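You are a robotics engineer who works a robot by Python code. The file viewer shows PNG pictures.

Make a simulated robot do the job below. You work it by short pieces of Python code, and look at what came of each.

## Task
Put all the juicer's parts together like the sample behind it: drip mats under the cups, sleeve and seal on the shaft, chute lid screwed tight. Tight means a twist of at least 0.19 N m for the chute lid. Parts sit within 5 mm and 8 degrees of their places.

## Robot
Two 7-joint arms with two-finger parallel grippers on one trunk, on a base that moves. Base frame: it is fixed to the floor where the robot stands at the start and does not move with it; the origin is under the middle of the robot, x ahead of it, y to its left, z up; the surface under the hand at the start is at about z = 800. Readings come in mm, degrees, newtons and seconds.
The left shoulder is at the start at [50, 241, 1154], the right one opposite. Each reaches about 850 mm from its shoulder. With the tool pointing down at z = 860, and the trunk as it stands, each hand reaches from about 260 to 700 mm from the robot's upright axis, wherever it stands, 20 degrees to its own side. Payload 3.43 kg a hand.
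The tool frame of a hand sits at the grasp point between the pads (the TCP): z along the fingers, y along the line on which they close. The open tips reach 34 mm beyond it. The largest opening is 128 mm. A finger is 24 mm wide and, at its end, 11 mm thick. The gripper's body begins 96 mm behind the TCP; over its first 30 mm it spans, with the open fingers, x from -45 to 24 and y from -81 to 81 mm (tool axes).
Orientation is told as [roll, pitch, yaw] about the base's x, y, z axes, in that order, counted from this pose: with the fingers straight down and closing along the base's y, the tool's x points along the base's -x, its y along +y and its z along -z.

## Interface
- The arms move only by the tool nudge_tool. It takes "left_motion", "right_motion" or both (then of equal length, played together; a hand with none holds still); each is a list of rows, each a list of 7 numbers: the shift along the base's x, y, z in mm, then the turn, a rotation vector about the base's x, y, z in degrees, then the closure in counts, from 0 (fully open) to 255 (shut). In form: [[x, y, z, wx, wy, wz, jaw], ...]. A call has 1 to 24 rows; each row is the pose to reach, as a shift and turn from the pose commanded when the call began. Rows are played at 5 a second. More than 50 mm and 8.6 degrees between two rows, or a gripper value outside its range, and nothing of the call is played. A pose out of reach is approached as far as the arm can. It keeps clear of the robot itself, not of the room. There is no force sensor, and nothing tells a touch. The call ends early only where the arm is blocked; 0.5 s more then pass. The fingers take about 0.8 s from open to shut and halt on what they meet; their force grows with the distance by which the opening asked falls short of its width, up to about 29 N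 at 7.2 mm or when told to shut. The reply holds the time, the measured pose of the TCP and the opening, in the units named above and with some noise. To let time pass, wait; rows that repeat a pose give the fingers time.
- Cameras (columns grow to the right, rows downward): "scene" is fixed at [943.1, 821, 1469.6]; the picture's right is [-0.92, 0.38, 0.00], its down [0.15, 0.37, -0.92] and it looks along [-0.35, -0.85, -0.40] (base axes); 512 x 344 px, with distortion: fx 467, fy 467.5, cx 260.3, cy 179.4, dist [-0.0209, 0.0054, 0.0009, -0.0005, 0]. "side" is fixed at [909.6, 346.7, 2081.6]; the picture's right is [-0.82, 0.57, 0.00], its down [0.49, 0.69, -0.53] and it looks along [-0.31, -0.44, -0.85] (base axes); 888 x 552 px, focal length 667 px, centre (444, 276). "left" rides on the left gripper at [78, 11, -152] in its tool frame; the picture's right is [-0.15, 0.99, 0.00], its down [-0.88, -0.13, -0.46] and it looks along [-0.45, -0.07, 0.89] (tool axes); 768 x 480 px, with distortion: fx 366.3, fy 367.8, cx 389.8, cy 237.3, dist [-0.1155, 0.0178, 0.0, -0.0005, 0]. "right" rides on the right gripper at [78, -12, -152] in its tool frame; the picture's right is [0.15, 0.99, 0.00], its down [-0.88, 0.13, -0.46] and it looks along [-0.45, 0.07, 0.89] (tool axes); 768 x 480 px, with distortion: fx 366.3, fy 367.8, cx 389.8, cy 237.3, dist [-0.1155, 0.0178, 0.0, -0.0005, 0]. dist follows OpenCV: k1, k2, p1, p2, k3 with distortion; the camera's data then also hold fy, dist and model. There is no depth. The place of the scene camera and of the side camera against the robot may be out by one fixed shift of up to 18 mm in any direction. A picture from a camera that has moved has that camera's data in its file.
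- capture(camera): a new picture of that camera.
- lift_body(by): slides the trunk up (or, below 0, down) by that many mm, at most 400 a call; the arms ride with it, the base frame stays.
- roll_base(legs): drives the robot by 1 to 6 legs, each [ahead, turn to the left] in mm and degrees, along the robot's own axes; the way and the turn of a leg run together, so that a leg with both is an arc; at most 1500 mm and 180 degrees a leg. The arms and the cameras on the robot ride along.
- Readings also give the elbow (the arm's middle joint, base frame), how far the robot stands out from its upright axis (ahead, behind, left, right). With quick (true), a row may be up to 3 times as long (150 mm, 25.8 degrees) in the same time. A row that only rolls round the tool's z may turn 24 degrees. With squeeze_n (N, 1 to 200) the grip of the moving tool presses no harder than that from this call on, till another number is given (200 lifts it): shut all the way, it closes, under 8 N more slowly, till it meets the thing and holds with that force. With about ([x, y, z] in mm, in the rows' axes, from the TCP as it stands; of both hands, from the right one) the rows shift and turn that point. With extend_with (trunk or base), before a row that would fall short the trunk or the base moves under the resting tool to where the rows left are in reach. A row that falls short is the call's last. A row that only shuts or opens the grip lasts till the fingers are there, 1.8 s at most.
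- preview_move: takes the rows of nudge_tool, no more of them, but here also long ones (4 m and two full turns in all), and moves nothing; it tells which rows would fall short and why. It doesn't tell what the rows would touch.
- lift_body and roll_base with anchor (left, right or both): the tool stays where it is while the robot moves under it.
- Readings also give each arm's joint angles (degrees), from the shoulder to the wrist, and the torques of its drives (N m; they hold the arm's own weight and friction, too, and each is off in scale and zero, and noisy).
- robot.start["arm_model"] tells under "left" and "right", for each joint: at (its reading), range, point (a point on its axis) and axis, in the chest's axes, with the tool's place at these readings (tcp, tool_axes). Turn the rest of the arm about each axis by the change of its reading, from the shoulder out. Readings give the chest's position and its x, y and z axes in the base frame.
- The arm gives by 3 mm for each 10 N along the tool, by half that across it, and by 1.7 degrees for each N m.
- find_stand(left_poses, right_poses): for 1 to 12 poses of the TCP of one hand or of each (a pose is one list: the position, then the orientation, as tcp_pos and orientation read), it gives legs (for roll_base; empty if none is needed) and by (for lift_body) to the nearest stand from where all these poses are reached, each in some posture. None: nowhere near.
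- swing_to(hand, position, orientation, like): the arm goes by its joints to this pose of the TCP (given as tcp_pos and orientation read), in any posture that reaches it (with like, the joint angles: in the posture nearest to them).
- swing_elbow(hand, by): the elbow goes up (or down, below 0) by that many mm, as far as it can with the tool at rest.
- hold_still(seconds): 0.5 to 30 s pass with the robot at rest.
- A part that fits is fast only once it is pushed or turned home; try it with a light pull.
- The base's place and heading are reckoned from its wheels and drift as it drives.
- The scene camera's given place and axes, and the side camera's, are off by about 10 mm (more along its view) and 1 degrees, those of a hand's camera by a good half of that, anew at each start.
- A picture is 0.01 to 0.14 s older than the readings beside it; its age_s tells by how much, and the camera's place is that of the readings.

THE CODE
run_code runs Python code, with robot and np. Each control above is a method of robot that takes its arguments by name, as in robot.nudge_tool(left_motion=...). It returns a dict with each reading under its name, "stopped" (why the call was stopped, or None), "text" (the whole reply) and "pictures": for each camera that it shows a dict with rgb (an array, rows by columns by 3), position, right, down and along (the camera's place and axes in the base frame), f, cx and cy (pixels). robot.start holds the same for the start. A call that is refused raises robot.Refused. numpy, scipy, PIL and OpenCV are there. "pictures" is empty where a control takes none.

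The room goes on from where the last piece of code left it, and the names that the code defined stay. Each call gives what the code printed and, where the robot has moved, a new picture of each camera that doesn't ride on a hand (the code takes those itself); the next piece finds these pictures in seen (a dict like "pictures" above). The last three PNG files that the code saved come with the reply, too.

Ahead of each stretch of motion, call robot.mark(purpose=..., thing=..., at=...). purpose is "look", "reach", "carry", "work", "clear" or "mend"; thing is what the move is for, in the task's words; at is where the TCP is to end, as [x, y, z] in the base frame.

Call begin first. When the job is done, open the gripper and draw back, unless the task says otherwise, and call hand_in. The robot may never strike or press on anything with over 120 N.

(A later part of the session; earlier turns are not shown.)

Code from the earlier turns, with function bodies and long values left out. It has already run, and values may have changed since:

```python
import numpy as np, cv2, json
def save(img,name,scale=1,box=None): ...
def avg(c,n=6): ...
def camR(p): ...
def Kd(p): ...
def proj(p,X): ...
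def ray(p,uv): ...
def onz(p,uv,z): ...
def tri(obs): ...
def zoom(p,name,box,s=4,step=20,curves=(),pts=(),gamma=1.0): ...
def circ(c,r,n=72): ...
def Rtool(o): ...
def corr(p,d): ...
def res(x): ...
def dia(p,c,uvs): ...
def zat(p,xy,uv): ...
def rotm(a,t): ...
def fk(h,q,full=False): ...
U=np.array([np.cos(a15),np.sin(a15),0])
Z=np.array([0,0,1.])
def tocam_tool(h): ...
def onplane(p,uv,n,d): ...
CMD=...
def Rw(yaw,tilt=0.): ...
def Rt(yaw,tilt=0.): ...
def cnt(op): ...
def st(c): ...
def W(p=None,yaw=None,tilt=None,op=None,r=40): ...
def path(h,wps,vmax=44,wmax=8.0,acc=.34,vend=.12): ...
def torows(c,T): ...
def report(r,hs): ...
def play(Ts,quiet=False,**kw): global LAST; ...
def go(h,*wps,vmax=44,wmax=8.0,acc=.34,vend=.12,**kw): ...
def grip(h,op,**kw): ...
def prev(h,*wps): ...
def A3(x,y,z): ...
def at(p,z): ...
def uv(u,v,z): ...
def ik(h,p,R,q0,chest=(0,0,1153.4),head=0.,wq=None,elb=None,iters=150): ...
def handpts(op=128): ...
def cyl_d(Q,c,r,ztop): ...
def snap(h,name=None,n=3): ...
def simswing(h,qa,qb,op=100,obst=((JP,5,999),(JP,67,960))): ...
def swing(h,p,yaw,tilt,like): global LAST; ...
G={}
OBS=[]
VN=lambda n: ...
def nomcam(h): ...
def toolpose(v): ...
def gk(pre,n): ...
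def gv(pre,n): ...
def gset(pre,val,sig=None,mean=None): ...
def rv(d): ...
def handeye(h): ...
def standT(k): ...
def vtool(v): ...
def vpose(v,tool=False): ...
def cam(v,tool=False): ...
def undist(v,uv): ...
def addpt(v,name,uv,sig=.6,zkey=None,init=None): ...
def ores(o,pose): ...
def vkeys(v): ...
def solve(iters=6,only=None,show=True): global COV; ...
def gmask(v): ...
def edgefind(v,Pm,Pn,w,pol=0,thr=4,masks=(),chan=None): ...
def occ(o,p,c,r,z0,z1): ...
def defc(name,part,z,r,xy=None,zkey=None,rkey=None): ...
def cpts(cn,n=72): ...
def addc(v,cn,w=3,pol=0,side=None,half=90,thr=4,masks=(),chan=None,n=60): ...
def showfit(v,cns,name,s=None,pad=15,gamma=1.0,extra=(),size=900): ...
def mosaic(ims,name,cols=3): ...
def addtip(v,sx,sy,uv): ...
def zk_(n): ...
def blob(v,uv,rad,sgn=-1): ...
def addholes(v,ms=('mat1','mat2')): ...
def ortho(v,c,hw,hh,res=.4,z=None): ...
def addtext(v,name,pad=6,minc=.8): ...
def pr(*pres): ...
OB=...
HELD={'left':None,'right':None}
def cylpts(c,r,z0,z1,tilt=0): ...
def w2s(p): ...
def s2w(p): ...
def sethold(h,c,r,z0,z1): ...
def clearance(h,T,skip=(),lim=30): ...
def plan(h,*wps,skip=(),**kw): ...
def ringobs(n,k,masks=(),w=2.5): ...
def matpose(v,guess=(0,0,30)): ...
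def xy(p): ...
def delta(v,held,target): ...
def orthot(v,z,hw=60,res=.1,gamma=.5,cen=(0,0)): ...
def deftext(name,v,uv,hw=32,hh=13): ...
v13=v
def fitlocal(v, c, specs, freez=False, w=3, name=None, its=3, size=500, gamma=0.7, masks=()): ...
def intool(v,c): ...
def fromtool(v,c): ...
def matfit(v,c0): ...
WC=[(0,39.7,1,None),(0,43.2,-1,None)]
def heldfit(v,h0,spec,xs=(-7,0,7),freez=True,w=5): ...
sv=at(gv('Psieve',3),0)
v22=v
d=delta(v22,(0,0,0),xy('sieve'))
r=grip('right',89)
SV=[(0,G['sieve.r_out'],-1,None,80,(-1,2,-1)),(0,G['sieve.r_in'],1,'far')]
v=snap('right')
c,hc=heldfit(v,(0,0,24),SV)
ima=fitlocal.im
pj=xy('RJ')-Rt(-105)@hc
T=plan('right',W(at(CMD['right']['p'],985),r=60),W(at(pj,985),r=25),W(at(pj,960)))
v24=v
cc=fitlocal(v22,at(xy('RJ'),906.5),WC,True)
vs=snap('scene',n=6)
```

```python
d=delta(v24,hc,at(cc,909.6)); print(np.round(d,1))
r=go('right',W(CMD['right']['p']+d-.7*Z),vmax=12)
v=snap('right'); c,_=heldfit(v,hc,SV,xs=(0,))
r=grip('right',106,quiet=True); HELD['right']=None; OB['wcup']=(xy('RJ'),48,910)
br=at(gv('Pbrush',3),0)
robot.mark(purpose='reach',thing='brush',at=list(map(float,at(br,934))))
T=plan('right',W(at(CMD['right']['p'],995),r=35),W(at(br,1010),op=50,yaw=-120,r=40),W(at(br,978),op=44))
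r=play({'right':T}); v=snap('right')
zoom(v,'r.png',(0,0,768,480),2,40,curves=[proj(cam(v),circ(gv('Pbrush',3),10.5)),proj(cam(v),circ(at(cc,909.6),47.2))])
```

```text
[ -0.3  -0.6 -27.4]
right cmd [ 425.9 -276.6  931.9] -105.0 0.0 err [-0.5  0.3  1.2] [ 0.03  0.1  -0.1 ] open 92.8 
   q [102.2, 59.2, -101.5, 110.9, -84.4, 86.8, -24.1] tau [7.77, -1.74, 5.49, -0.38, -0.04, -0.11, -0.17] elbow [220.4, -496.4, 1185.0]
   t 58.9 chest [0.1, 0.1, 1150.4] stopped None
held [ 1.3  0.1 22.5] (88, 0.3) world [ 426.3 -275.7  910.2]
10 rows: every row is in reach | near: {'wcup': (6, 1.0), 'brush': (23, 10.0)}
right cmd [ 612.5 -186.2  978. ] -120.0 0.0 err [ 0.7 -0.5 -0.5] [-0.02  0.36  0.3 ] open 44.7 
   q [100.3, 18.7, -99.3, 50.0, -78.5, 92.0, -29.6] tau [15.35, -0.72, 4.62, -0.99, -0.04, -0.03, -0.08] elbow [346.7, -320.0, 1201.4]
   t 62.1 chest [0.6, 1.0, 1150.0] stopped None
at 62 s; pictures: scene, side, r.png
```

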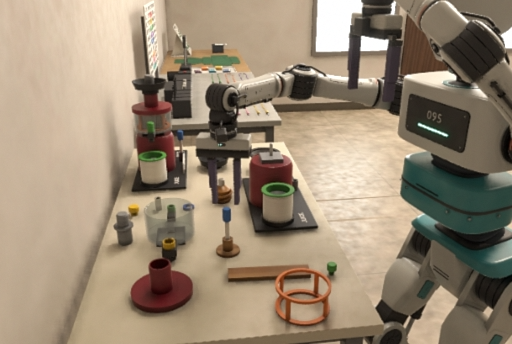

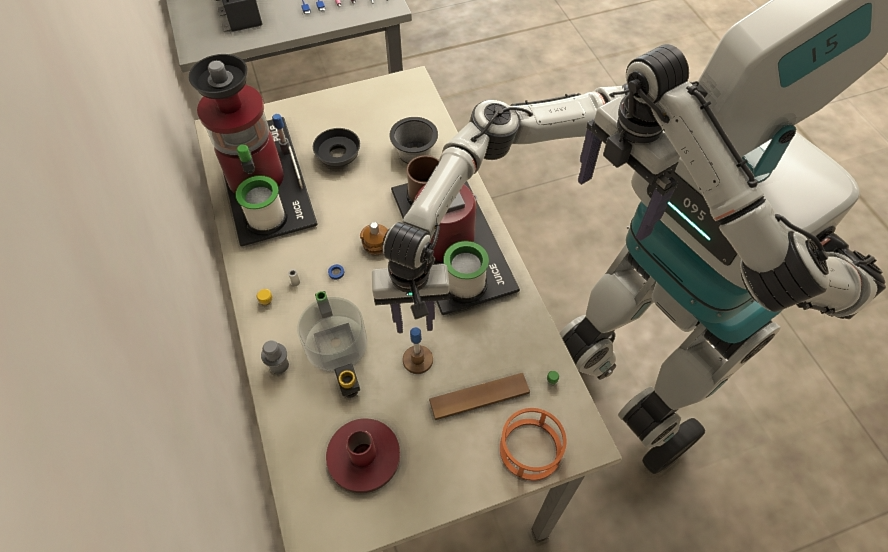

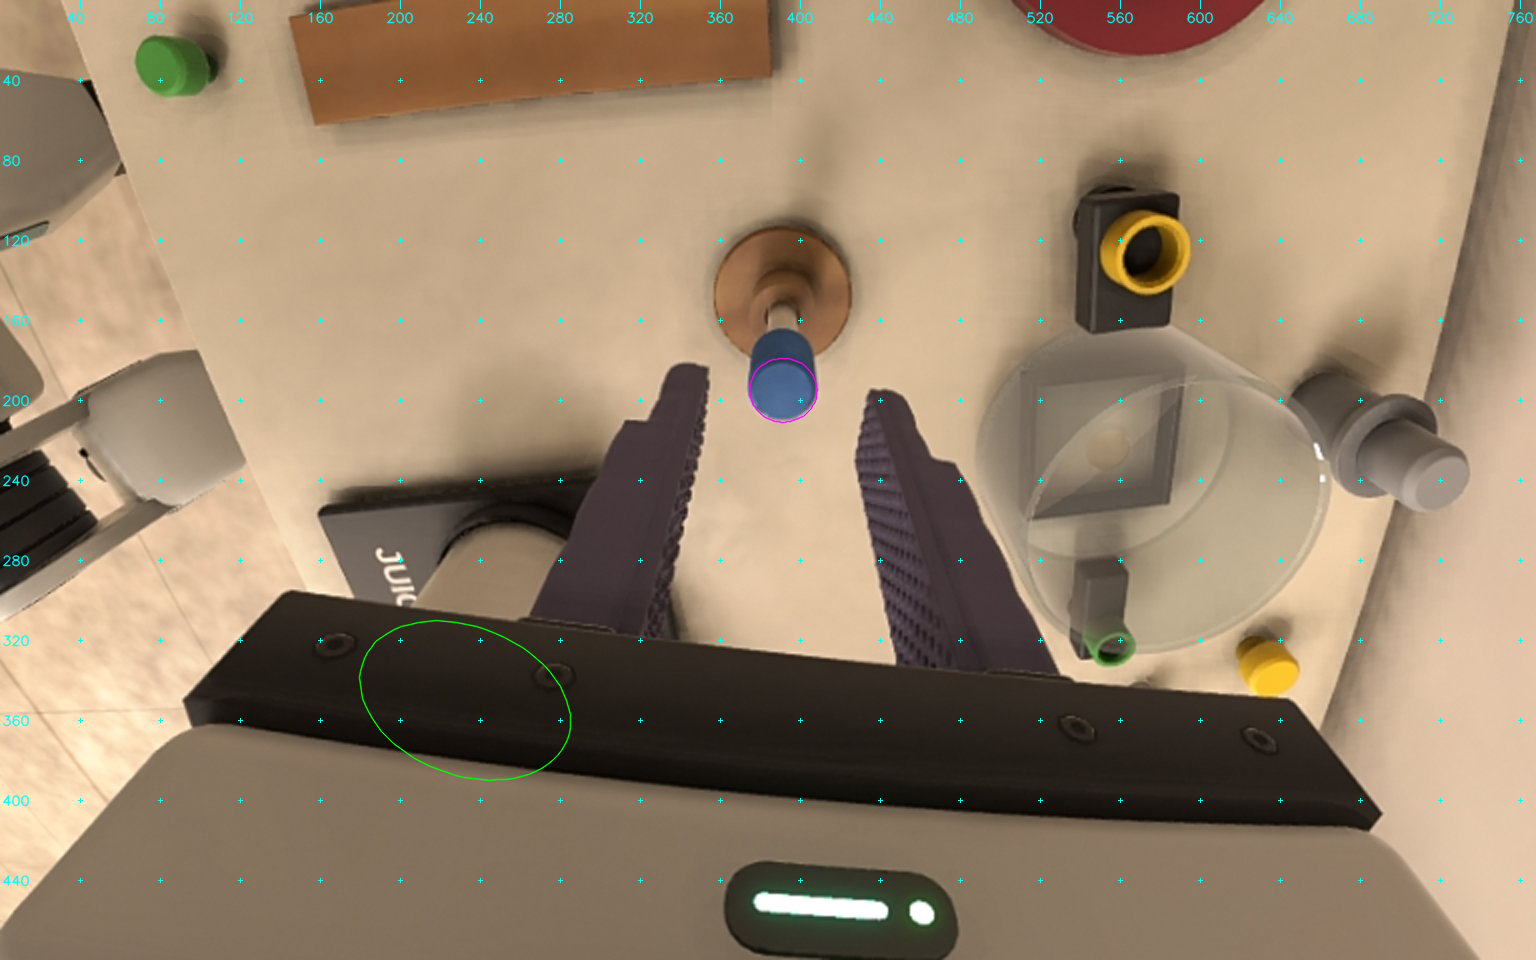

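```python
v27=v
addpt(v27,'Pbrush',(391,195),.5); addpt(v27,'Pysock',(574.5,126.5),1); addpt(v27,'Pgplug',(79,32),1); print(addtext(v27,'JU',4)); solve(show=False); pr('Pbrush','holder')
d=delta(v27,(0,0,0),gv('Pbrush',3))
r=go('right',W(at(CMD['right']['p']+d,933),op=36),quiet=True); r=grip('right',14)
v=snap('right'); v28=v
del OB['brush']; br=CMD['right']['p'].copy(); sethold('right',br,6,806,926); ho=xy('holder')
T=plan('right',W(at(br,1005),r=25),W(uv(430,-60,1010),r=100),W(uv(362,-230,1005),yaw=-135,r=60),W(at(ho,1000)-5*U,r=15),W(at(ho,989)),skip=('stand',))
T2=plan('right',W(at(br,1005),r=25),W(uv(430,-60,1010),r=100),W(uv(362,-230,1005),yaw=-135,r=60),W(at(ho,1000)-5*U,r=15),W(at(ho,941),r=0),W(at(ho,1000)),W(A3(300,-400,1100)),skip=('stand',))
mosaic([zoom(v,None,(330,110,450,270),5,10),zoom(v13,None,(540,130,720,290),5,20)],'a.png')
```

```text
('JU', 0.99, -1.2, -0.6)
Pbrush 0=612.3(0.5) 1=-186.4(0.5) 2=926.6(0.8)
holder x=288.4(0.3) y=-442.4(0.3) z_out=849.7(0.6) r_out=12.0(0.0) r_in=7.7(-1.0)
right cmd [ 612.2 -185.8  933. ] -120.0 0.0 err [-2.   0.1 -0.6] [-0.07  0.27  0.3 ] open 20.6 
   q [96.3, 19.5, -100.3, 51.8, -80.2, 87.6, -28.6] tau [15.64, -1.16, 4.67, -0.9, 0.12, 0.08, -0.15] elbow [346.1, -325.3, 1177.0]
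   t 64.1 chest [0.6, 1.0, 1150.0] stopped None
16 rows: every row is in reach | near: {'wcup': (27, 8.2), 'motor': (24, 13.2), 'holder': (11, 16.0)}
21 rows: right hand would fall short: row 19 (row 19: joint 6 at its end (1 is at the shoulder); short by 22.0 mm and 0.0 degrees; another posture of the arm reaches the last pose; with extend_with the robot looks for a place from which the rows are in reach) | near: {'wcup': (27, 8.2), 'motor': (21, 19.2), 'holder': (0, 14.8)}
at 64 s; pictures: scene, side, a.png
```

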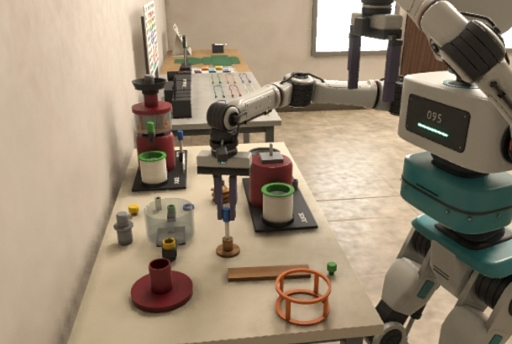

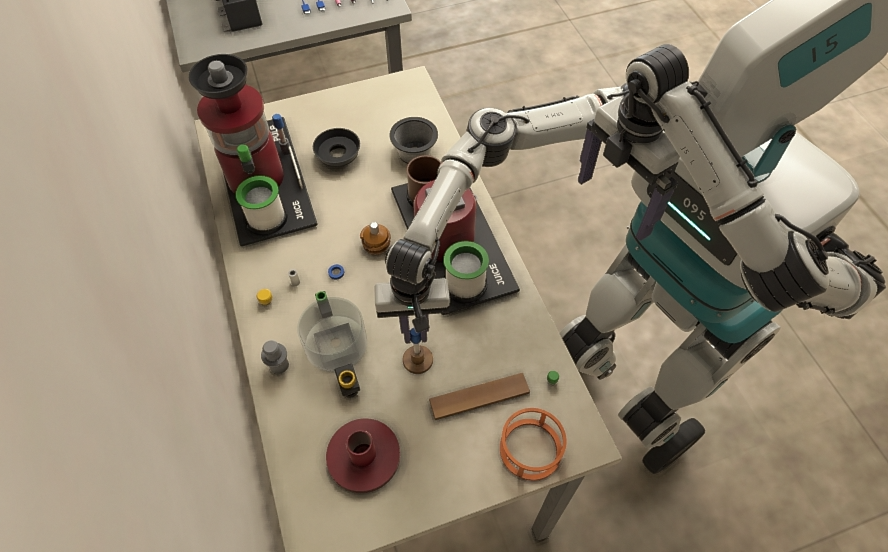

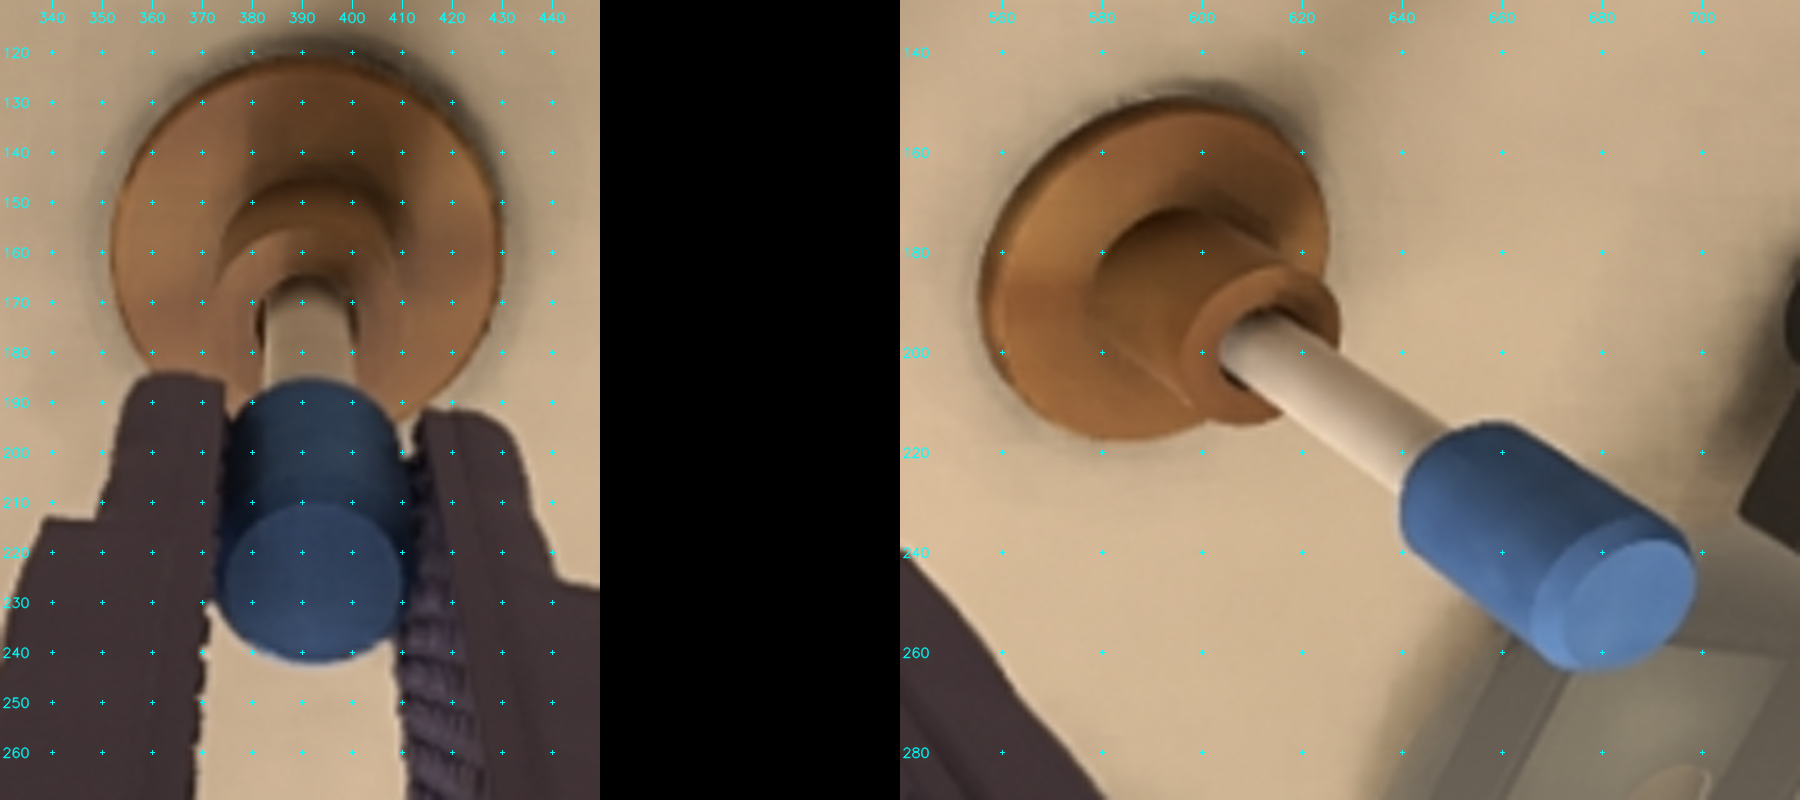

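```python
T=plan('right',W(at(br,1000),r=18),W(uv(425,-55,1010),r=100),W(uv(358,-230,1005),yaw=-135,r=60),W(at(ho,1000)-5*U,r=15),W(at(ho,989)))
robot.mark(purpose='carry',thing='brush',at=list(map(float,at(ho,941))))
r=play({'right':T}); v=snap('right'); v29=v
print(addtext(v,'PU',4),addtext(v,'JU',4))
zoom(v,'r.png',(0,0,768,480),2,40,curves=[proj(cam(v),cpts('holder:out'))])
zoom(v,'a.png',(350,130,435,250),10,10,curves=[proj(cam(v),cpts('holder:out')),proj(cam(v),circ(fromtool(v,(0,0,126.4)),5.2)),proj(cam(v),circ(fromtool(v,(0,0,6.4)),8.7))])
```

```text
16 rows: every row is in reach | near: {'stand': (0, 0.0), 'motor': (25, 16.0), 'holder': (11, 16.0)}
right cmd [ 288.4 -442.4  989. ] -135.0 0.0 err [ 0.2 -1.3  0.2] [-0.    0.28  0.1 ] open 20.5 
   q [113.6, 99.2, -95.3, 123.9, -82.7, 107.2, -19.2] tau [2.46, -4.6, 5.91, -0.14, 0.02, -0.07, -0.12] elbow [20.4, -549.8, 1135.5]
   t 67.6 chest [0.1, -0.6, 1148.4] stopped None
('PU', 'no', 0.4) None
at 68 s; pictures: scene, side, r.png, a.png
```

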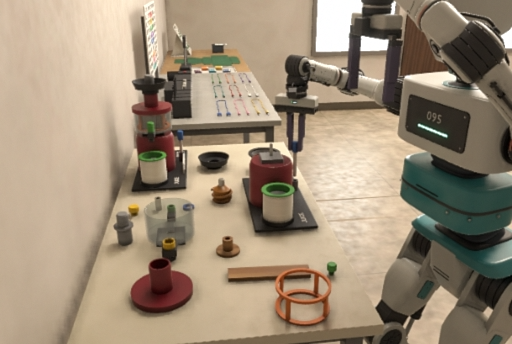

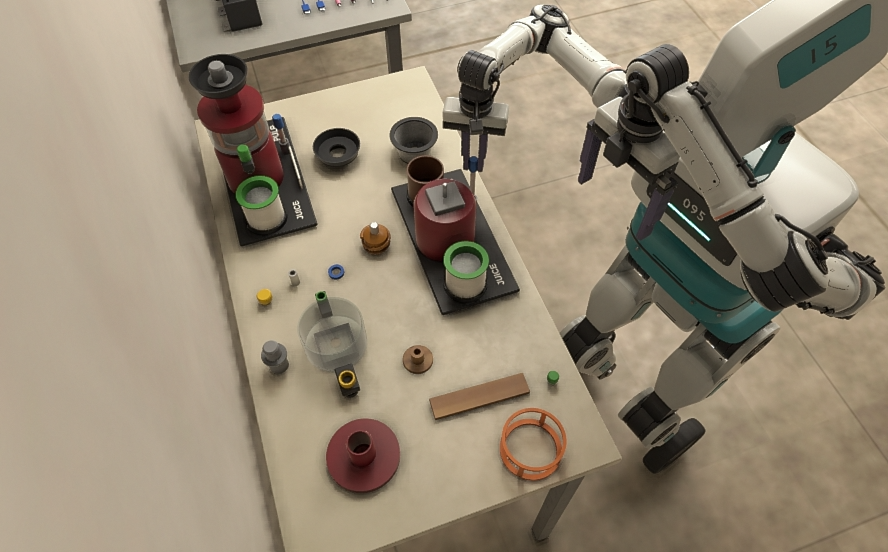

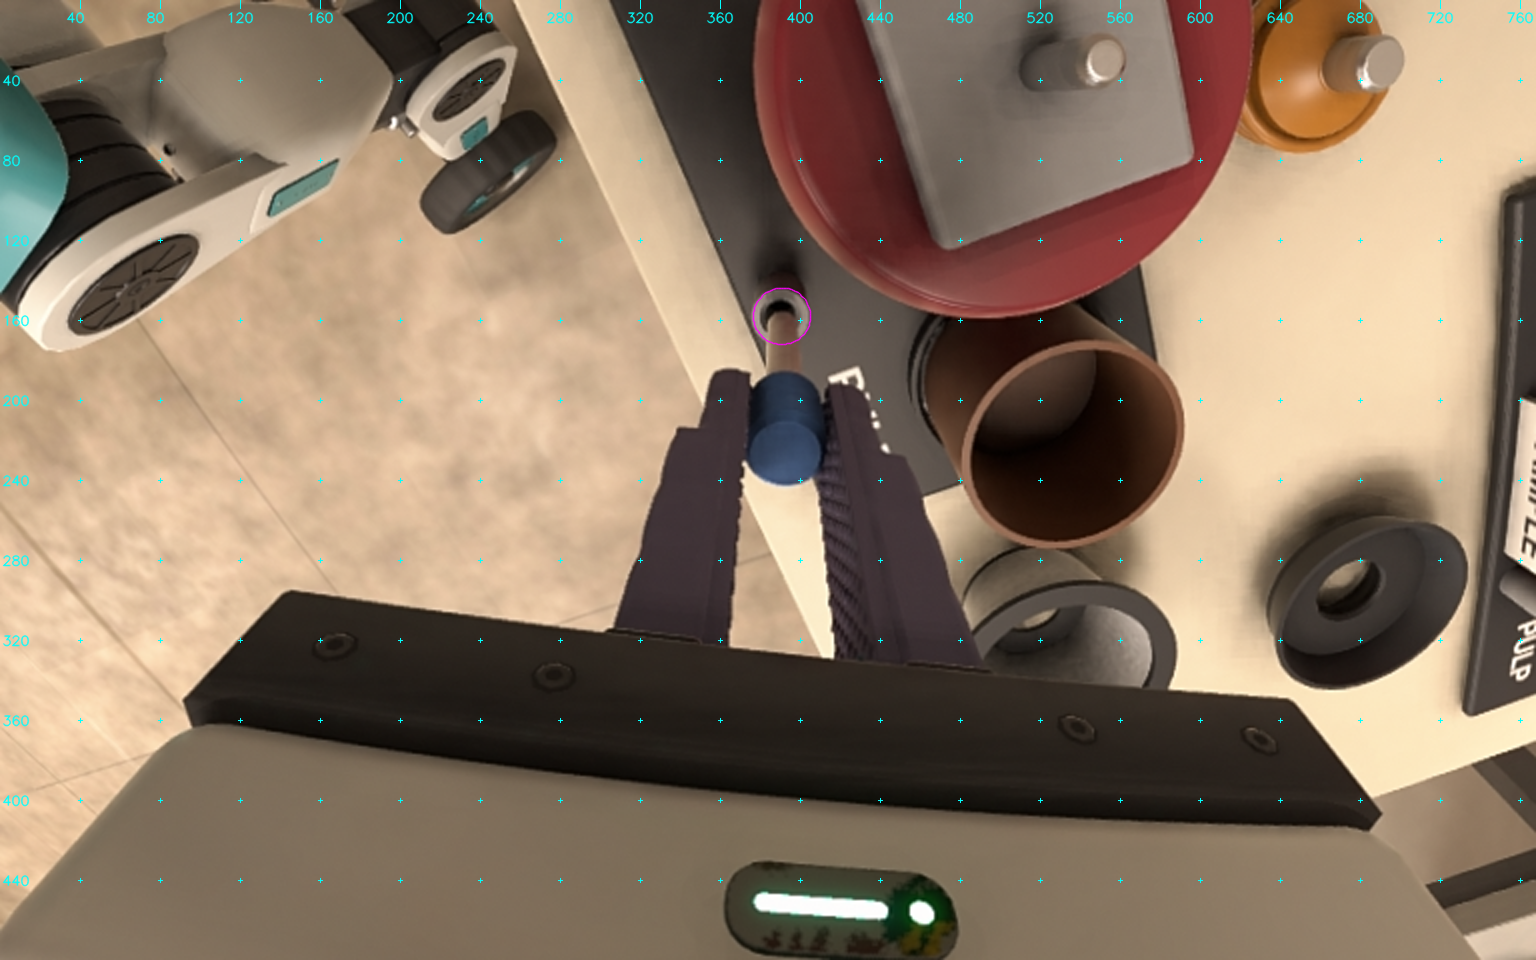

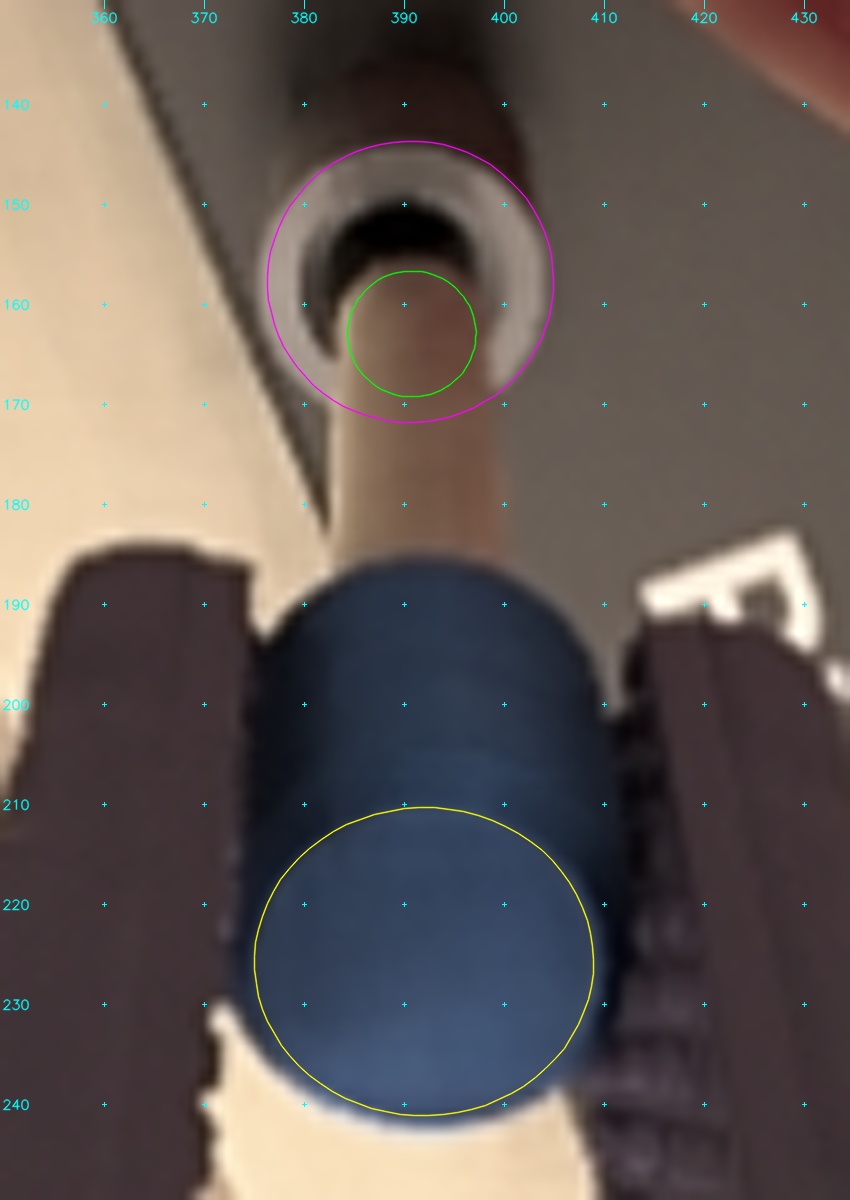

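```python
print(addc(v29,'holder:out',2,-1,None,n=36)); addpt(v29,'Pauger',(691,30.7),1); solve(show=False)
d=delta(v29,(.3,0,126.4),at(xy('holder'),850)); print(np.round(d,1))
p=CMD['right']['p']+d
r=go('right',W(at(p,p[2]+4),r=3),W(at(p,941.5)),vmax=14)
v=snap('right'); zoom(v,'a.png',(330,110,450,270),6,10)
```

```text
29
[ -0.5   0.7 -12.4]
right cmd [ 287.9 -441.7  941.5] -135.0 0.0 err [-0.1 -0.2 -0.8] [-0.    0.14  0.2 ] open 20.5 
   q [108.2, 101.4, -99.8, 125.8, -88.1, 98.7, -20.3] tau [2.04, -4.09, 5.36, -0.07, 0.06, 0.01, -0.08] elbow [11.9, -548.8, 1132.4]
   t 69.2 chest [0.0, -0.6, 1148.4] stopped None
at 69 s; pictures: scene, side, a.png
```

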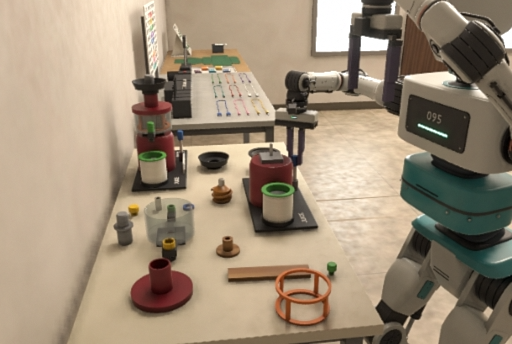

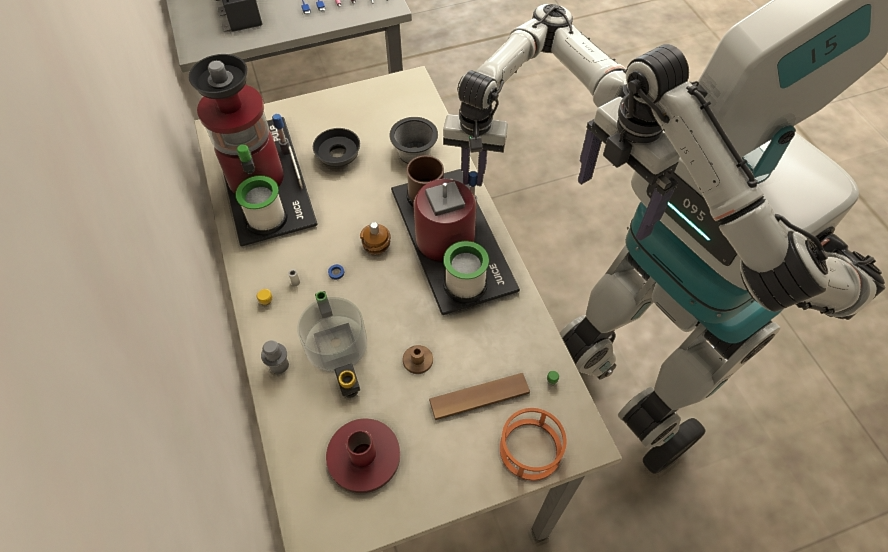

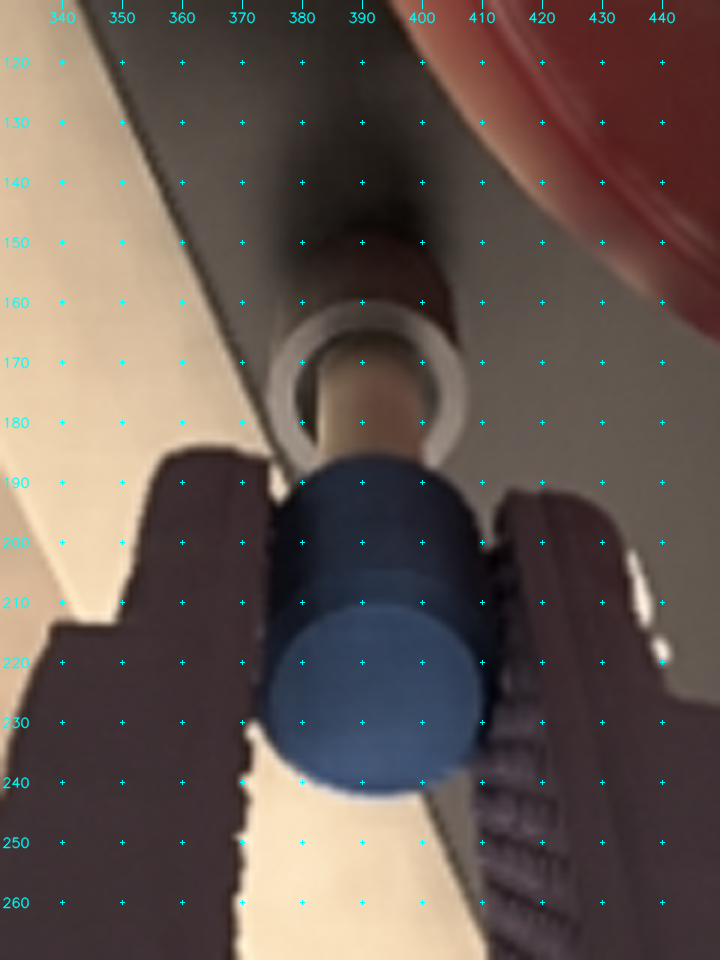

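```python
def vp(u,v,z,yaw,tilt,s): return [float(u-s[0]),float(v-s[1]),float(z)]+list(map(float,Rw(yaw,tilt).as_euler('xyz',degrees=True)))
def test(h,pose,s):
    r=robot.find_stand(**{h+'_poses':[vp(*pose,s)]}); return 'ok' if r['legs']==[] and not r['by'] else (r['legs'],r['by'])
LP={'bowl':(728,-108,897,90,0),'bowlput':(547,-290,1050,-90,0),'bowlput2':(420,-290,1050,-90,0),'cage':(495,233,880,0,0),'lid':(803,137,875,0,0),'lidput':(484,-290,1120,180,0),'lidput2':(484,-290,1120,90,0),'lidput3':(484,-290,1120,0,0),'pusher':(915,-104,895,-11,-25),'pusherput':(484,-290,1255,-60,-25),
 'gplug0':(397,115,845,0,0),'gplugA':(397,115,845,90,20),'gplugB':(397,115,845,45,20),'gplugC':(397,115,845,90,35),'gput':(484,-188,1040,90,20)}
RPZ={'sleeve':(838,-296,850,-165,12),'seal':(745,-288,837,-165,0),'str':(463,-577,885,-180,0),'strput':(484,-290,1140,-150,0),'hopper':(650,-639,845,-180,0),'hopput':(484,-290,1190,-150,0),'yplug':(909,-269,845,-165,30),'yput':(484,-392,1040,-90,30),'yput2':(484,-392,1040,-135,30)}
for s in((188,-225),(188,-250)):
    print(s)
    for k,p in LP.items(): print('  L',k,test('left',p,s))
    for k,p in RPZ.items(): print('  R',k,test('right',p,s))
```

```text
(188, -225)
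  L bowl ([[75.0, 0.0]], 0.0)
  L bowlput ok
  L bowlput2 ok
  L cage ok
  L lid ([[0.0, 45.0], [106.1, 0.0], [0.0, -45.0]], 0.0)
  L lidput ok
  L lidput2 ok
  L lidput3 ok
  L pusher ([[0.0, -26.6], [167.7, 0.0], [0.0, 26.6]], 0.0)
  L pusherput ok
  L gplug0 ([[0.0, -90.0], [75.0, 0.0], [0.0, 90.0]], 0.0)
  L gplugA ok
  L gplugB ok
  L gplugC ok
  L gput ok
  R sleeve ([[0.0, 45.0], [106.1, 0.0], [0.0, -45.0]], 0.0)
  R seal ([[75.0, 0.0]], 0.0)
  R str ok
  R strput ([[0.0, 45.0], [106.1, 0.0], [0.0, -45.0]], 0.0)
  R hopper ok
  R hopput ([[0.0, -45.0], [-106.1, 0.0], [0.0, 45.0]], 0.0)
  R yplug ([[0.0, -26.6], [167.7, 0.0], [0.0, 26.6]], 0.0)
  R yput ok
  R yput2 ([], -100.0)
(188, -250)
  L bowl ([[75.0, 0.0]], 0.0)
  L bowlput ok
  L bowlput2 ok
  L cage ok
  L lid ([[0.0, -26.6], [167.7, 0.0], [0.0, 26.6]], 0.0)
  L lidput ok
  L lidput2 ok
  L lidput3 ok
  L pusher ([[0.0, -26.6], [167.7, 0.0], [0.0, 26.6]], 0.0)
  L pusherput ok
  L gplug0 ([[-75.0, 0.0]], 0.0)
  L gplugA ok
  L gplugB ok
  L gplugC ok
  L gput ok
  R sleeve ([[0.0, 45.0], [106.1, 0.0], [0.0, -45.0]], 0.0)
  R seal ([[75.0, 0.0]], 0.0)
  R str ok
  R strput ([[0.0, 45.0], [106.1, 0.0], [0.0, -45.0]], 0.0)
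  R hopper ok
  R hopput ([[0.0, -45.0], [-106.1, 0.0], [0.0, 45.0]], 0.0)
  R yplug ([[75.0, 0.0], [0.0, 15.0]], 0.0)
  R yput ok
  R yput2 ([], -100.0)
at 69 s; pictures: scene, side
```

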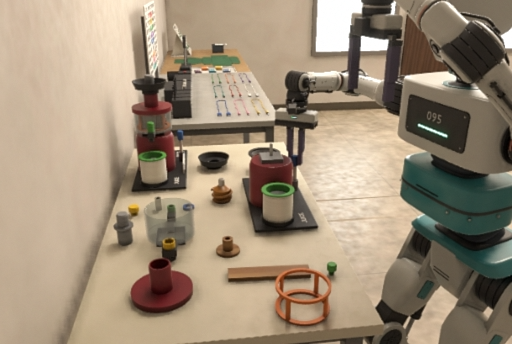

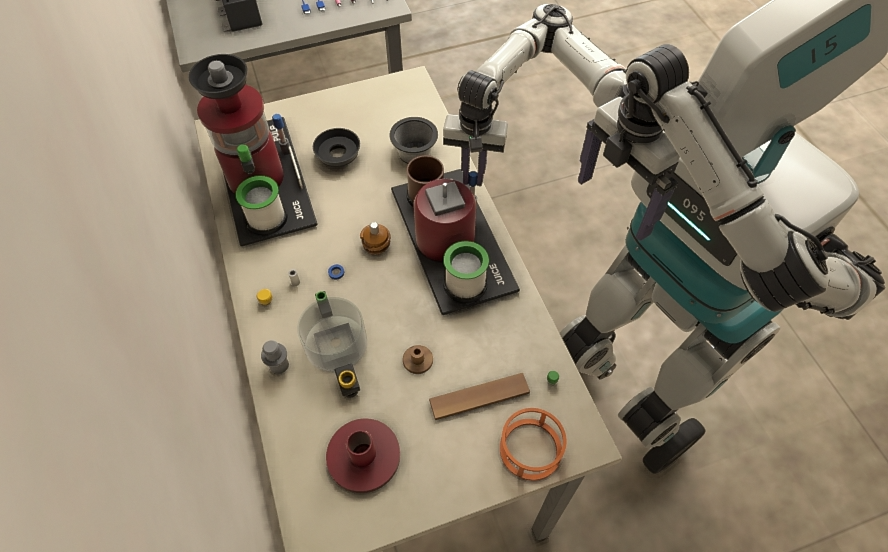

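```python
def dry(h,poses,s,pre=()):
    c=st(CMD[h]); P_=[c]+[np.r_[p,100.] for p in pre]+[np.r_[p[0]-s[0],p[1]-s[1],p[2:],100.] for p in poses]; T=[]; lab=[]
    for i,(a,b) in enumerate(zip(P_[:-1],P_[1:])):
        n=max(1,int(np.ceil(max(abs(b[3]-a[3])/60,np.linalg.norm(b[:3]-a[:3])/300))))
        T+=list(np.linspace(a,b,n+1)[1:]); lab+=[i-len(pre)]*n
    try: r=robot.preview_move(**{h+'_motion':torows(c,np.array(T))}); t=r['text']
    except Exception as e: t=str(e)
    return t.split('; with extend')[0]+('' if 'every' in t else ' rows->poses '+str(lab))
J=(484,-290); preR=[(330,-350,1000,-135,0)]
seqs={
'bowl':('left',[(728,-108,1000,90,0),(728,-108,897,90,0),(728,-108,1100,90,0),(547,-290,1130,-90,0),(547,-290,1047,-90,0)]),
'cage':('left',[(495,233,1100,0,0),(495,233,880,0,0),(495,233,1140,0,0),(*J,1150,-30,0),(*J,1045,-30,0),(*J,1150,-30,0)]),
'lid':('left',[(803,137,1000,60,0),(803,137,875,60,0),(750,100,1100,60,0),(*J,1160,75,0),(*J,1110,75,0),(*J,1105,-250,0)]),
'pusher':('left',[(850,-104,1050,-11,-25),(915,-104,895,-11,-25),(850,-104,1050,-11,-25),(600,-230,1260,-40,-25),(*J,1255,-50,-25),(*J,1165,-50,-25)]),
'gplug':('left',[(450,50,1100,60,20),(397,115,950,60,20),(397,115,843,60,20),(397,115,950,60,20),(484,-188,1100,90,20),(484,-188,1035,90,20)]),
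'sleeve':('right',[(700,-296,1080,-165,12),(838,-296,920,-165,12),(838,-296,850,-165,12),(780,-296,1050,-165,12),(*J,1130,-150,12),(*J,1010,-150,12),(*J,1130,-150,12)]),
'seal':('right',[(745,-288,1050,-165,0),(745,-288,836,-165,0),(700,-288,1110,-165,0),(*J,1110,-150,0),(*J,1000,-150,0)]),
'str':('right',[(*J,1110,-150,0),(480,-520,1050,-170,0),(463,-577,950,-180,0),(463,-577,885,-180,0),(463,-577,980,-180,0),(520,-450,1130,-160,0),(*J,1145,-150,0),(*J,1055,-150,0)]),
'hopper':('right',[(650,-639,950,-180,0),(650,-639,845,-180,0),(650,-600,1000,-180,0),(600,-380,1190,-160,0),(*J,1190,-150,0),(*J,1145,-150,0)]),
'yplug':('right',[(800,-280,1000,-165,30),(909,-269,845,-165,30),(800,-280,1000,-165,30),(560,-420,1090,-135,30),(484,-392,1080,-135,30),(484,-392,1035,-135,30)]),
}
for s in((188,-225),(188,-200)):
    print(s)
    for k,(h,ps) in seqs.items(): print('  ',k,dry(h,ps,s,preR if h=='right' else ()))
```

```text
(188, -225)
   bowl every row is in reach
   cage left hand would fall short: row 1, 2, 3, 4, 5, 6, 7, 8 (row 1: the arm would meet the robot's body; short by 229.0 mm and 0.0 degrees; another posture of the arm reaches the last pose rows->poses [0, 0, 1, 2, 3, 3, 4, 5]
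   lid left hand would fall short: row 12, 13 (row 12: joint 5, 7 at its end (1 is at the shoulder); short by 1.0 mm and 56.0 degrees; another posture of the arm reaches the last pose rows->poses [0, 0, 1, 2, 3, 3, 4, 5, 5, 5, 5, 5, 5]
   pusher left hand would fall short: row 8 (row 8: the arm would meet the robot's body; short by 57.0 mm and 0.0 degrees; another posture of the arm reaches the last pose rows->poses [0, 0, 1, 2, 3, 3, 4, 5]
   gplug left hand would fall short: row 1, 2, 3, 4, 5, 6 (row 1: the arm would meet the robot's body; short by 123.0 mm and 21.0 degrees; another posture of the arm reaches the last pose rows->poses [0, 0, 1, 2, 3, 4, 4, 5]
   sleeve right hand would fall short: row 8, 9, 10 (row 8: the arm would meet the other arm; short by 123.0 mm and 6.0 degrees; no clear posture reaches the last pose from here; it does with the base -200.0 mm ahead and 0.0 to the left; it does with the tool turned by [14.0, -4.0, 2.0] degrees about the base axes rows->poses [-1, 0, 0, 1, 2, 3, 4, 4, 5, 6]
   seal right hand would fall short: row 6, 7 (row 6: the arm would meet the other arm; short by 90.0 mm and 6.0 degrees; the last pose is in reach with the trunk moved by 50.0 mm rows->poses [-1, 0, 0, 1, 2, 3, 4]
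   str right hand would fall short: row 3, 4, 9, 10 (row 3: the arm would meet the other arm; short by 120.0 mm and 6.0 degrees; no clear posture reaches the last pose from here; it does with the base -100.0 mm ahead and 0.0 to the left; it does with the tool turned by [7.0, -13.0, 0.0] degrees about the base axes rows->poses [-1, 0, 0, 1, 2, 3, 4, 5, 6, 7]
   hopper right hand would fall short: row 6, 7 (row 6: the arm would meet the other arm; short by 85.0 mm and 5.0 degrees; no clear posture reaches the last pose from here; it does with the base -100.0 mm ahead and 0.0 to the left; it does with the tool turned by [26.0, 15.0, 0.0] degrees about the base axes rows->poses [-1, 0, 1, 2, 3, 4, 5]
   yplug right hand would fall short: row 7, 8 (row 7: joint 4 at its end (1 is at the shoulder); short by 20.0 mm and 0.0 degrees; the last pose is in reach with the trunk moved by -100.0 mm rows->poses [-1, 0, 0, 1, 2, 3, 4, 5]
(188, -200)
   bowl every row is in reach
   cage left hand would fall short: row 1, 2, 3, 4, 5, 6, 7, 8 (row 1: the arm would meet the robot's body; short by 218.0 mm and 0.0 degrees; another posture of the arm reaches the last pose rows->poses [0, 0, 1, 2, 3, 3, 4, 5]
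   lid left hand would fall short: row 12, 13 (row 12: joint 5, 7 at its end (1 is at the shoulder); short by 1.0 mm and 58.0 degrees; another posture of the arm reaches the last pose rows->poses [0, 0, 1, 2, 3, 3, 4, 5, 5, 5, 5, 5, 5]
   pusher left hand would fall short: row 8 (row 8: the arm would meet the robot's body; short by 57.0 mm and 0.0 degrees; another posture of the arm reaches the last pose rows->poses [0, 0, 1, 2, 3, 3, 4, 5]
   gplug left hand would fall short: row 1 (row 1: the arm would meet the robot's body; short by 110.0 mm and 20.0 degrees; another posture of the arm reaches the last pose rows->poses [0, 0, 1, 2, 3, 4, 4, 5]
   sleeve right hand would fall short: row 8, 9, 10 (row 8: the arm would meet the other arm; short by 112.0 mm and 6.0 degrees; no clear posture reaches the last pose from here; it does with the base -100.0 mm ahead and 0.0 to the left and the trunk moved by -150.0; it does with the tool turned by [14.0, -4.0, 2.0] degrees about the base axes rows->poses [-1, 0, 0, 1, 2, 3, 4, 4, 5, 6]
   seal right hand would fall short: row 6, 7 (row 6: the arm would meet the other arm; short by 83.0 mm and 6.0 degrees; the last pose is in reach with the trunk moved by 50.0 mm rows->poses [-1, 0, 0, 1, 2, 3, 4]
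   str right hand would fall short: row 2, 3, 8, 9 (row 2: the arm would meet the other arm; short by 94.0 mm and 4.0 degrees; no clear posture reaches the last pose from here; it does with the base -100.0 mm ahead and 0.0 to the left; it does with the tool turned by [-4.0, -14.0, 0.0] degrees about the base axes rows->poses [-1, 0, 1, 2, 3, 4, 5, 6, 7]
   hopper right hand would fall short: row 6, 7 (row 6: the arm would meet the other arm; short by 80.0 mm and 5.0 degrees; no clear posture reaches the last pose from here; it does with the base -100.0 mm ahead and 0.0 to the left; it does with the tool turned by [26.0, 15.0, 0.0] degrees about the base axes rows->poses [-1, 0, 1, 2, 3, 4, 5]
   yplug right hand would fall short: row 7, 8 (row 7: joint 4 at its end (1 is at the shoulder); short by 15.0 mm and 0.0 degrees; the last pose is in reach with the trunk moved by -100.0 mm rows->poses [-1, 0, 0, 1, 2, 3, 4, 5]
at 69 s; pictures: scene, side
```

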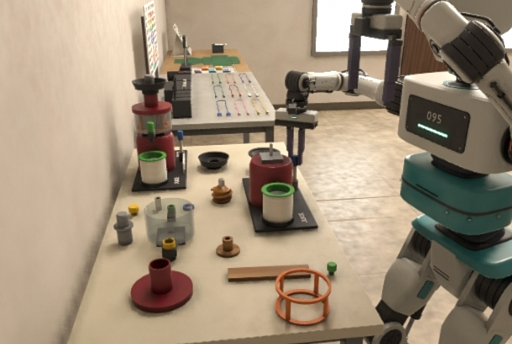

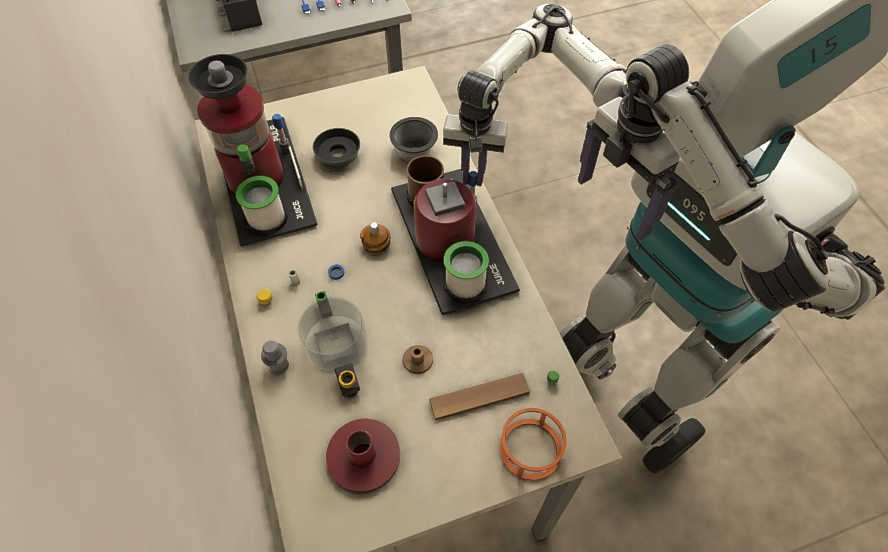

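```python
PARK={'left':(430,250,1100,0,0),'right':(400,-380,1060,-135,0)}
def dry(h,poses,s,pre=()):
    o='left' if h=='right' else 'right'
    c=st(CMD[h]); P_=[c]+[np.r_[p,100.] for p in pre]+[np.r_[p[0]-s[0],p[1]-s[1],p[2:],100.] for p in poses]; T=[]; lab=[]
    for i,(a,b) in enumerate(zip(P_[:-1],P_[1:])):
        n=max(1,int(np.ceil(abs(b[3]-a[3])/90))); T+=list(np.linspace(a,b,n+1)[1:]); lab+=[i-len(pre)]*n
    To=[np.r_[PARK[o],100.]]*len(T)
    if o=='left': To[0]=np.r_[480,0,1050,0,0,100.]
    try: r=robot.preview_move(**{h+'_motion':torows(c,np.array(T)),o+'_motion':torows(st(CMD[o]),np.array(To))}); t=r['text']
    except Exception as e: t=str(e)
    return t.split('; with extend')[0]+('' if 'every' in t else ' rows->poses '+str(lab))
preL=[(500,100,950,0,0)]; preR=[(330,-380,1000,-135,0),(450,-330,1030,-135,0)]
seqs['lid']=('left',[(803,137,1000,60,0),(803,137,875,60,0),(750,100,1100,60,0),(*J,1160,75,0),(*J,1110,75,0),(*J,1105,-190,0)])
seqs['pusher']=('left',[(850,-104,1050,-11,-25),(915,-104,895,-11,-25),(850,-104,1050,-11,-25),(600,-230,1260,-60,-25),(*J,1255,-90,-25),(*J,1165,-90,-25)])
seqs['pusher2']=('left',[(850,-104,1050,-11,-25),(915,-104,895,-11,-25),(850,-104,1050,-11,-25),(600,-230,1260,-80,-25),(*J,1255,-115,-25),(*J,1165,-115,-25)])
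seqs['yplug']=('right',[(800,-280,1000,-165,30),(909,-269,845,-165,30),(800,-280,1000,-165,30),(560,-420,1090,-110,30),(484,-392,1080,-90,30),(484,-392,1035,-90,30)])
seqs['yplug2']=('right',[(800,-280,1000,-165,30),(909,-269,845,-165,30),(800,-280,1000,-165,30),(560,-420,1090,-110,30),(484,-392,1080,-60,30),(484,-392,1035,-60,30)])
seqs['yplugL']=('left',[(800,-230,1000,-23,-33),(909,-269,845,-23,-33),(800,-230,1000,-23,-33),(620,-400,1100,30,-33),(484,-392,1080,60,-33),(484,-392,1035,60,-33)])
for s in((188,-225),):
    print(s)
    for k,(h,ps) in seqs.items(): print('  ',k,dry(h,ps,s,preR if h=='right' else preL))
```

```text
(188, -225)
   bowl every row is in reach
   cage left hand would fall short: row 2, 3, 4, 5, 6, 7 (row 2: joint 1, 6 at its end (1 is at the shoulder); short by 25.0 mm and 0.0 degrees; another posture of the arm reaches the last pose rows->poses [-1, 0, 1, 2, 3, 4, 5]
   lid left hand would fall short: row 9 (row 9: joint 5, 7 at its end (1 is at the shoulder); short by 2.0 mm and 62.0 degrees; another posture of the arm reaches the last pose rows->poses [-1, 0, 1, 2, 3, 4, 5, 5, 5]
   pusher every row is in reach
   gplug every row is in reach
   sleeve every row is in reach
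   seal every row is in reach
   str every row is in reach
   hopper every row is in reach
   yplug every row is in reach
   pusher2 every row is in reach
   yplug2 every row is in reach
   yplugL left hand would fall short: row 5, 6, 7 (row 5: the arm would meet the robot's body; short by 75.0 mm and 16.0 degrees; no clear posture reaches the last pose from here rows->poses [-1, 0, 1, 2, 3, 4, 5]
at 69 s; pictures: scene, side
```

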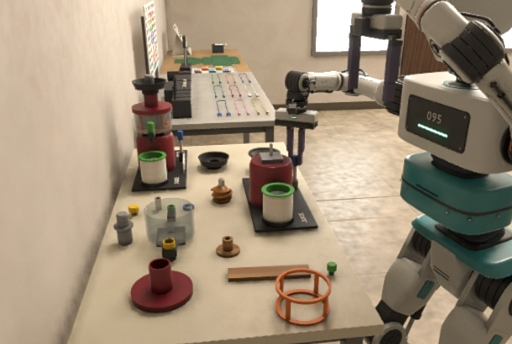

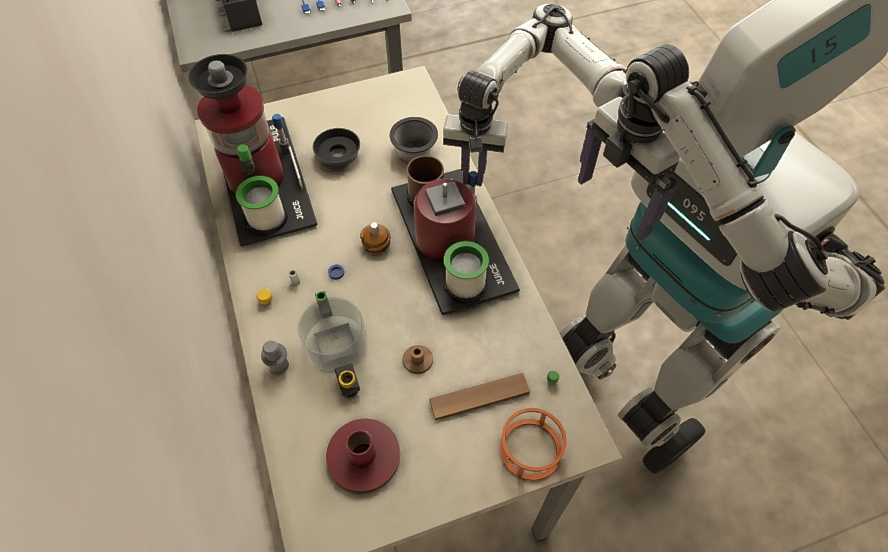

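```python
robot.mark(purpose='clear',thing='brush',at=[365.,-395.,1085.])
r=grip('right',36,quiet=True); HELD['right']=None; OB['brush']=(xy('holder'),11,935)
T=plan('right',W(at(CMD['right']['p'],1010),r=25),W(A3(320,-405,1065),r=30),W(A3(365,-395,1085),op=44))
```

```text
7 rows: every row is in reach | near: {'motor': (21, 2.2), 'brush': (10, 1.2)}
at 70 s; pictures: scene, side
```

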